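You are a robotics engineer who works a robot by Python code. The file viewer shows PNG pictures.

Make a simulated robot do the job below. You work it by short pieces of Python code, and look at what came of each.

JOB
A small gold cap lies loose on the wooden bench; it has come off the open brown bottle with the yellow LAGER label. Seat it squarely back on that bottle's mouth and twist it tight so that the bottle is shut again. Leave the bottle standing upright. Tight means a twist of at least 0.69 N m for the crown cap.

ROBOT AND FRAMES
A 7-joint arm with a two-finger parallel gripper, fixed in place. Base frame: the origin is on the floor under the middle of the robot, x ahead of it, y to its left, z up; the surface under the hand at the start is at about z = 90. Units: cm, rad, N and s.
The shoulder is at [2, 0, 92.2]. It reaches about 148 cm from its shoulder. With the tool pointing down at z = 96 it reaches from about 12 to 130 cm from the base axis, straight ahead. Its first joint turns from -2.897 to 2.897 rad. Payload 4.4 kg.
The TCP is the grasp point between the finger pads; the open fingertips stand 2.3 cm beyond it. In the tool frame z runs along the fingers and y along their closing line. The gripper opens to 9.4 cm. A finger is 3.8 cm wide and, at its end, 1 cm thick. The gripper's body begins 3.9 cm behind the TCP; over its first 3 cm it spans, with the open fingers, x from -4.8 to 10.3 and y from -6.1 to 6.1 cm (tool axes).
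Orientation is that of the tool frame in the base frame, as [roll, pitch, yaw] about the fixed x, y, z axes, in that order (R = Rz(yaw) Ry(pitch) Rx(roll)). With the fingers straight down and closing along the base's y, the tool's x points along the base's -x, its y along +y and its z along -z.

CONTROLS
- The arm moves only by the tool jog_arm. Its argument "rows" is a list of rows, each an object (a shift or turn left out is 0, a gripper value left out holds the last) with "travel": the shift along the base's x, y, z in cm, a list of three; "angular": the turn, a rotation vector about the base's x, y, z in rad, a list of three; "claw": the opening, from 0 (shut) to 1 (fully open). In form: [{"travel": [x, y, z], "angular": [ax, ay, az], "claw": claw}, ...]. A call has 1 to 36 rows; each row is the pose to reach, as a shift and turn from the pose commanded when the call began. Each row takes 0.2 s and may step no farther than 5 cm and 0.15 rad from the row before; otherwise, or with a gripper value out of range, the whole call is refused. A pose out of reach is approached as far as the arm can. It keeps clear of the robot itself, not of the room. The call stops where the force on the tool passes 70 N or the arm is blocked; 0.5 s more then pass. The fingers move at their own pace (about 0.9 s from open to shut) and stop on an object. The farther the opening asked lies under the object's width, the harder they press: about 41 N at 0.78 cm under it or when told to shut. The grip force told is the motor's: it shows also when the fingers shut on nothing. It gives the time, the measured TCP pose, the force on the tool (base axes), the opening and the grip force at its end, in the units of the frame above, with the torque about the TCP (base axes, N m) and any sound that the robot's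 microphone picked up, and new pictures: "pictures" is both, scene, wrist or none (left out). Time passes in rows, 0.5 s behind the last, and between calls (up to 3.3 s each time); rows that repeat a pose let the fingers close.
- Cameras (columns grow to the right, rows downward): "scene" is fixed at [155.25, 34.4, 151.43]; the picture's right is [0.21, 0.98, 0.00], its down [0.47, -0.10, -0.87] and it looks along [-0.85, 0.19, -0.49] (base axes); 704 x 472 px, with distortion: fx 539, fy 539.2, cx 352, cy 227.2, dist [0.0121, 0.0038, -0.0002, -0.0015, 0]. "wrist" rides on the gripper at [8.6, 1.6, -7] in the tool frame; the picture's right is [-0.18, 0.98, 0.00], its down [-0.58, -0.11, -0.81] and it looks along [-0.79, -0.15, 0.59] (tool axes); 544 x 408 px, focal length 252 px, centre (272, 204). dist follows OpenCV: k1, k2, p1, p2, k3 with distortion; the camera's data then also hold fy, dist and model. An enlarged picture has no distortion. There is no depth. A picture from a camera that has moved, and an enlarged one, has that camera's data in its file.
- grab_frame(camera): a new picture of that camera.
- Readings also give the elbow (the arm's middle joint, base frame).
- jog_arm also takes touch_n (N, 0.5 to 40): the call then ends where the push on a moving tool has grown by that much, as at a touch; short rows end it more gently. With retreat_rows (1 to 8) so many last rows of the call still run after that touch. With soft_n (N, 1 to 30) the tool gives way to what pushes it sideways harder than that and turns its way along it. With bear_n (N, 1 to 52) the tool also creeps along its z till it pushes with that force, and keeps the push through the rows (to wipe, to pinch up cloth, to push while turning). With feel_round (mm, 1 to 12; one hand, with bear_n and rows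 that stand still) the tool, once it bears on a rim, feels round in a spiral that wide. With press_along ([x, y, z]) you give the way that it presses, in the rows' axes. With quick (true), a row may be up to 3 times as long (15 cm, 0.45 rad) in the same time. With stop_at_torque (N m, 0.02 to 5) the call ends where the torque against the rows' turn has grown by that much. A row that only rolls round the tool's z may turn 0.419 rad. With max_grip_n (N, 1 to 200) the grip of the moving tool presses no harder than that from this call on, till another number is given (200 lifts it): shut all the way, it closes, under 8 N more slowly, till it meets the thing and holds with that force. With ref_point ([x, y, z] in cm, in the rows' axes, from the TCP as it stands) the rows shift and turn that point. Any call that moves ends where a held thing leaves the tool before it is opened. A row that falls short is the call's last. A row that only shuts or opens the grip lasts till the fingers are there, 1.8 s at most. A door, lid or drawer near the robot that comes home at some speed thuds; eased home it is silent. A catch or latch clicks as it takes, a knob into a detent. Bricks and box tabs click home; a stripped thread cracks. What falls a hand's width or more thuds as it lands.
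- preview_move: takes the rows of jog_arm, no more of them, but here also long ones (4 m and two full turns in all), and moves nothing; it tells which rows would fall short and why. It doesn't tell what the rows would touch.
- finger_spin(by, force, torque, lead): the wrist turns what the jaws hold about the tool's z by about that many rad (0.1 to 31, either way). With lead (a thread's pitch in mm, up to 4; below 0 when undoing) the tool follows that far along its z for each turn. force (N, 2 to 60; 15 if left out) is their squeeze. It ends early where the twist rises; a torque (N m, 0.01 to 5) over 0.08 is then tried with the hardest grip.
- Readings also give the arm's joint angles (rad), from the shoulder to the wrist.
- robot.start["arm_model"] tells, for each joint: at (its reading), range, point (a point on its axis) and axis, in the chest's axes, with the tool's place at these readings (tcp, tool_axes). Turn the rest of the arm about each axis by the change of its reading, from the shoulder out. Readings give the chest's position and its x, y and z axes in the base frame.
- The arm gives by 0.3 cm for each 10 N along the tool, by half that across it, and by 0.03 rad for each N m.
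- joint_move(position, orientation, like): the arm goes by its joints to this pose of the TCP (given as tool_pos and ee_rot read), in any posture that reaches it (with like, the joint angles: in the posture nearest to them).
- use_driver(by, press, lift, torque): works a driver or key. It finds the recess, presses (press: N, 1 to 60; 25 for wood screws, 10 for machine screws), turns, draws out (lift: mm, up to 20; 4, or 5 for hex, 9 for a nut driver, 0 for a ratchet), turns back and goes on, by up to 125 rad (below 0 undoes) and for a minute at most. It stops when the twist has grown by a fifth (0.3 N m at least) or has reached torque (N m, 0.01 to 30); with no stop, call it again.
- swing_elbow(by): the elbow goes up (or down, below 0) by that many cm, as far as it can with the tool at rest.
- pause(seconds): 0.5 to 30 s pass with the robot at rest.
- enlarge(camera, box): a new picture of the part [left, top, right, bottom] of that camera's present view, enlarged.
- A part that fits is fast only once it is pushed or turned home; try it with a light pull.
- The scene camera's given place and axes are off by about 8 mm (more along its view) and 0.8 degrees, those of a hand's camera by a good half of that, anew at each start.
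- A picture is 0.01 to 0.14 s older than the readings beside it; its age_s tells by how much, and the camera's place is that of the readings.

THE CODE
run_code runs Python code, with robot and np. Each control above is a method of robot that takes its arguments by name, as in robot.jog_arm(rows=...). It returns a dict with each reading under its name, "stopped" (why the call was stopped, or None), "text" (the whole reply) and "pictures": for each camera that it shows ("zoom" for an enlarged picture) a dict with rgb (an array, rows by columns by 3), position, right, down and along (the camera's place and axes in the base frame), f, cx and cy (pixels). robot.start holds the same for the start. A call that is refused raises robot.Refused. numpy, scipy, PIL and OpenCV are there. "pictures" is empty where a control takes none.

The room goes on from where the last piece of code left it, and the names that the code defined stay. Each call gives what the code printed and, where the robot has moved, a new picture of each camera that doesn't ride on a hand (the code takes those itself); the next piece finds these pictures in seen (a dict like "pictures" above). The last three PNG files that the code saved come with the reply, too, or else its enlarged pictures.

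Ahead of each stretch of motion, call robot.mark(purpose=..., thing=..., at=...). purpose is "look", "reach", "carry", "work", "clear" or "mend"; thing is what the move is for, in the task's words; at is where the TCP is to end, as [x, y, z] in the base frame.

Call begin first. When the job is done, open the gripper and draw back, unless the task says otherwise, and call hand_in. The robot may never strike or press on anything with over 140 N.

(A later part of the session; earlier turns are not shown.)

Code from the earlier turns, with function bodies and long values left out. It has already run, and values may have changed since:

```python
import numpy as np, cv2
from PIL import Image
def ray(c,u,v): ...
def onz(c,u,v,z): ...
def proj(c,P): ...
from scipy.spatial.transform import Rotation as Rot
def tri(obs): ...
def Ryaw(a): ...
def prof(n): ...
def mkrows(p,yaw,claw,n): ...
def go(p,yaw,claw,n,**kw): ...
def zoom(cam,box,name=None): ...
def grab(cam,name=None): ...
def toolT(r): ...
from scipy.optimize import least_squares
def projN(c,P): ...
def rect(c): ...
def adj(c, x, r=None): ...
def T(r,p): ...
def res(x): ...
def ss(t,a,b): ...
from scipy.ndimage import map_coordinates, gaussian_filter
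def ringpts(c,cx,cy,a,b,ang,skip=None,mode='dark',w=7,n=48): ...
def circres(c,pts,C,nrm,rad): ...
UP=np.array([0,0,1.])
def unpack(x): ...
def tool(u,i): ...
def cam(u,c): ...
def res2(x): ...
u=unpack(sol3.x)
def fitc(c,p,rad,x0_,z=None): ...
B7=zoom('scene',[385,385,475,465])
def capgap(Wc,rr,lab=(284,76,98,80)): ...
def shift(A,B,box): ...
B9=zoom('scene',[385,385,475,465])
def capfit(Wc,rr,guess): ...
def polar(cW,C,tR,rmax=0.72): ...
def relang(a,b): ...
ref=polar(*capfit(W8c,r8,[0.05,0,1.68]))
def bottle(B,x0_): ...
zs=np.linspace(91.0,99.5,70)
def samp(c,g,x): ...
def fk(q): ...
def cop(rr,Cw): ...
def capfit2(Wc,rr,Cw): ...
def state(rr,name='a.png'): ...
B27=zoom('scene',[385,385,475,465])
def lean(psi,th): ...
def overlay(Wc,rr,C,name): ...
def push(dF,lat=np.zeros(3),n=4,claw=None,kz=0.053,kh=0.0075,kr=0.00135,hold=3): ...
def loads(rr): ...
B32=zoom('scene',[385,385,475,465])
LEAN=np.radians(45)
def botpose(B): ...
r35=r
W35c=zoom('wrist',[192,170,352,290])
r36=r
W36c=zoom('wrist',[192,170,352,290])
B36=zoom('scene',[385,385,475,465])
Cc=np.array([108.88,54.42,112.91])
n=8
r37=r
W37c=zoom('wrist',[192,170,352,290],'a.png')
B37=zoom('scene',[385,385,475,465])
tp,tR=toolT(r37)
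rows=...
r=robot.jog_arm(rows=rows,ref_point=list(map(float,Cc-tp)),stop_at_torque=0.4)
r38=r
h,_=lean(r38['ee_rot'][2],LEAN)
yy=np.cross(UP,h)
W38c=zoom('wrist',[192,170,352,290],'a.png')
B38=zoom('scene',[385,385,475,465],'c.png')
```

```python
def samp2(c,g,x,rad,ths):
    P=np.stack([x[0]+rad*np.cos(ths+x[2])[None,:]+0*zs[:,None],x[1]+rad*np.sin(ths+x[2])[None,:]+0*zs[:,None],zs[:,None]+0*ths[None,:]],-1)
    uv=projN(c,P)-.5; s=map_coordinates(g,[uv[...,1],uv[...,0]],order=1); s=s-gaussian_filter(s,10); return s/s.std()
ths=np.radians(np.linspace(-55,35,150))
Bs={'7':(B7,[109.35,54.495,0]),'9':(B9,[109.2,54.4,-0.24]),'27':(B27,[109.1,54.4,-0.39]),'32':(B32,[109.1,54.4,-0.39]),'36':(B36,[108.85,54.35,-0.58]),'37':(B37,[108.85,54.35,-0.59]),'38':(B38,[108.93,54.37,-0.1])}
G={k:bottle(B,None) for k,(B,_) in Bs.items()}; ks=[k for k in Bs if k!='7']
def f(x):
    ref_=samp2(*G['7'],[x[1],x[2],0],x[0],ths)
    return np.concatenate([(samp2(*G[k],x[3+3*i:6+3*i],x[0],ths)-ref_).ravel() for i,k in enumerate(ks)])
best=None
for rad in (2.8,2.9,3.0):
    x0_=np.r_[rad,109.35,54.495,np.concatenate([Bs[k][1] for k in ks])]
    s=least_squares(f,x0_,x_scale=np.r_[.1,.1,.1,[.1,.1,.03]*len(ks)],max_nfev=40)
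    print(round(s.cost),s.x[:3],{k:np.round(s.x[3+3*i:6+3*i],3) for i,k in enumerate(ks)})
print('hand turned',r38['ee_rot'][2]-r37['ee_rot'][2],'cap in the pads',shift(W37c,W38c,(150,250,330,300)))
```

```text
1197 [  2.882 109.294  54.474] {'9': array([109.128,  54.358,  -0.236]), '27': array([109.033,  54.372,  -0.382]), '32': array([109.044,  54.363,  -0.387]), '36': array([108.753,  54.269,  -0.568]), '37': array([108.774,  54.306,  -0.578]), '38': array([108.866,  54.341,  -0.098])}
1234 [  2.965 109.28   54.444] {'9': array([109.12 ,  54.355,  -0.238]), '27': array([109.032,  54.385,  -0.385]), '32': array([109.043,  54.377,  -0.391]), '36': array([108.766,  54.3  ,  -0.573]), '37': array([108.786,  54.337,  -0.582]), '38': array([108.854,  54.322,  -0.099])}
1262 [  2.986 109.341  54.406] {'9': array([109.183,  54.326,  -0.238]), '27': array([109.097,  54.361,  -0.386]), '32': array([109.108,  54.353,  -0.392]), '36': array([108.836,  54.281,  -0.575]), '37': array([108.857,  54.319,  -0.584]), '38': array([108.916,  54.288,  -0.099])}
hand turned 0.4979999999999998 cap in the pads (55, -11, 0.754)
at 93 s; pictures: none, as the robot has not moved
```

```python
tp,tR=toolT(r38)
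end=tp+np.array([0,0,16])+10*h
robot.mark(purpose='clear',thing='brown bottle with the yellow LAGER label',at=list(map(float,np.round(end,1))))
rows=[{'travel':[0,0,0.2],'claw':0.0},{'travel':[0,0,0.2],'claw':0.5}]
n=13
for t in np.arange(1,n+1)/n:
    rows.append({'travel':list(map(float,(0.2+15.8*ss(t,0,1))*UP+10*ss(t,0.4,1)*h)),'angular':list(map(float,-0.5*ss(t,0.35,1)*yy)),'claw':float(0.5+0.5*ss(t,0,0.6))})
print(robot.preview_move(rows=rows)['text'])
r=robot.jog_arm(rows=rows); print(r['text']); r39=r
S39=zoom('scene',[400,290,475,350],'a.png'); F39=zoom('scene',[345,290,525,472],'c.png')
B39=zoom('scene',[385,385,475,465]); print(botpose(B39))
```

```text
every row is in reach
time: 97.1
tool_pos: [103.7, 50.29, 127.69]
ee_rot: [3.138, 0.299, -2.476]
contact_force: [0.6, -0.4, 0.1]
ft_torque: [0.01, -0.01, -0.03]
opening: 9.26
gripper_force: 0.2
joint angles: [-0.449, 0.621, 0.112, 0.866, 0.072, 1.253, -0.232]
elbow: [43.16, 19.88, 141.67]
joints allow a turn about the tool's z of: [3.142, -2.618]
chest position: [-0.05, -0.05, 92.36]
chest axes: [[1.0, 0.0, 0.0], [0.0, 1.0, 0.0], [0.0, 0.0, 1.0]]
(array([108.923,  54.36 ,  -0.099]), 20)
at 97 s; pictures: scene, a.png, c.png
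```

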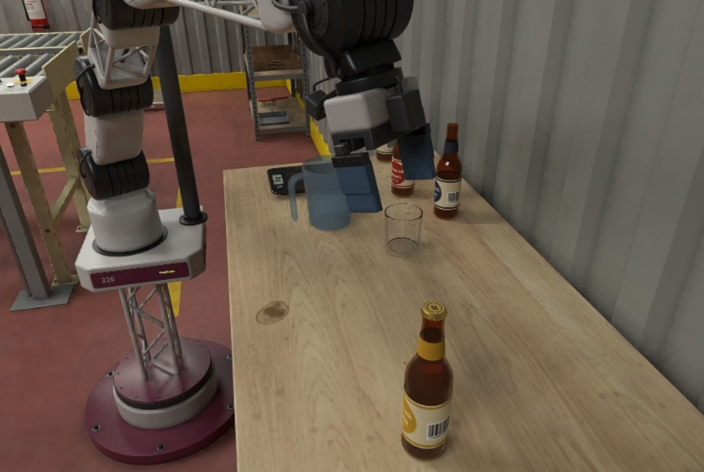

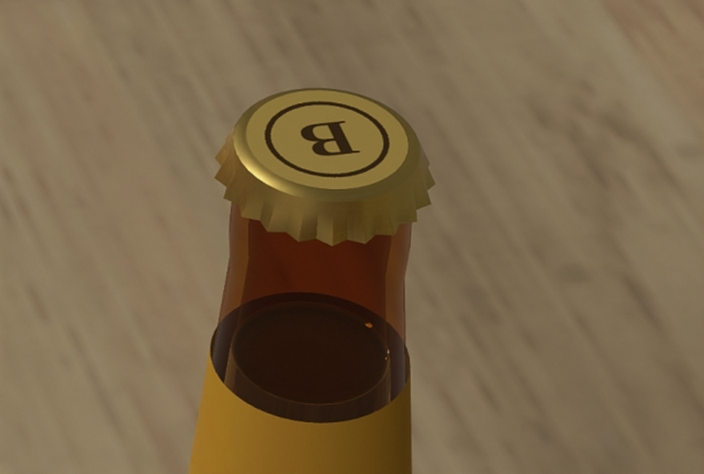

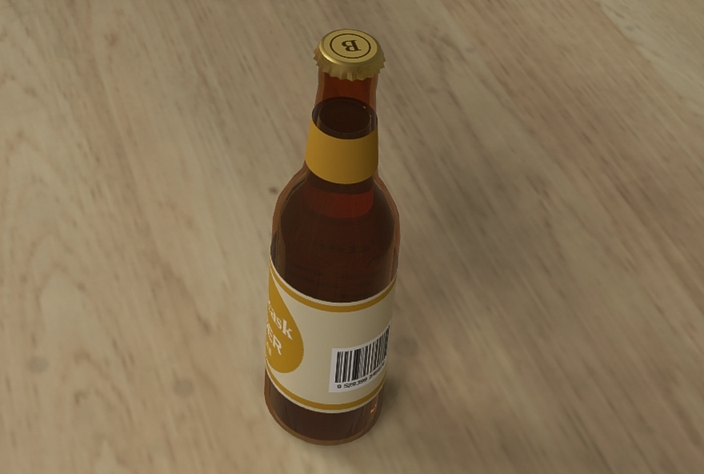

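```python
cS=adj(S39,u['xs']); pS=ringpts(S39,327,139,60,36,0.1,w=6); lS=ringpts(S39,311,357,100,64,0.1,mode='edge',w=6)
Cn=fitc(cS,lS,u['rl'],u['m'],u['zl'])
s=least_squares(lambda x:circres(cS,pS,np.r_[x[:2],112.88],np.r_[x[2:],1.]/np.linalg.norm(np.r_[x[2:],1.]),u['rr']),[108.9,54.4,0,0],loss='soft_l1',f_scale=0.01)
print('neck',Cn,'cap',s.x)
a=relang(ref,polar(cS,np.r_[s.x[:2],112.88],np.diag([-1.,1,-1]))); print('cap angle',a,'on bottle',a[0]+0.098)
```

```text
neck [108.881  54.327 108.878] cap [108.854  54.348  -0.      0.004]
cap angle (np.float64(-0.41015237421866857), np.float64(0.9685156553209574)) on bottle -0.3121523742186686
at 97 s; pictures: none, as the robot has not moved
```

Request:
hand_in()

```text
Handed in.
```

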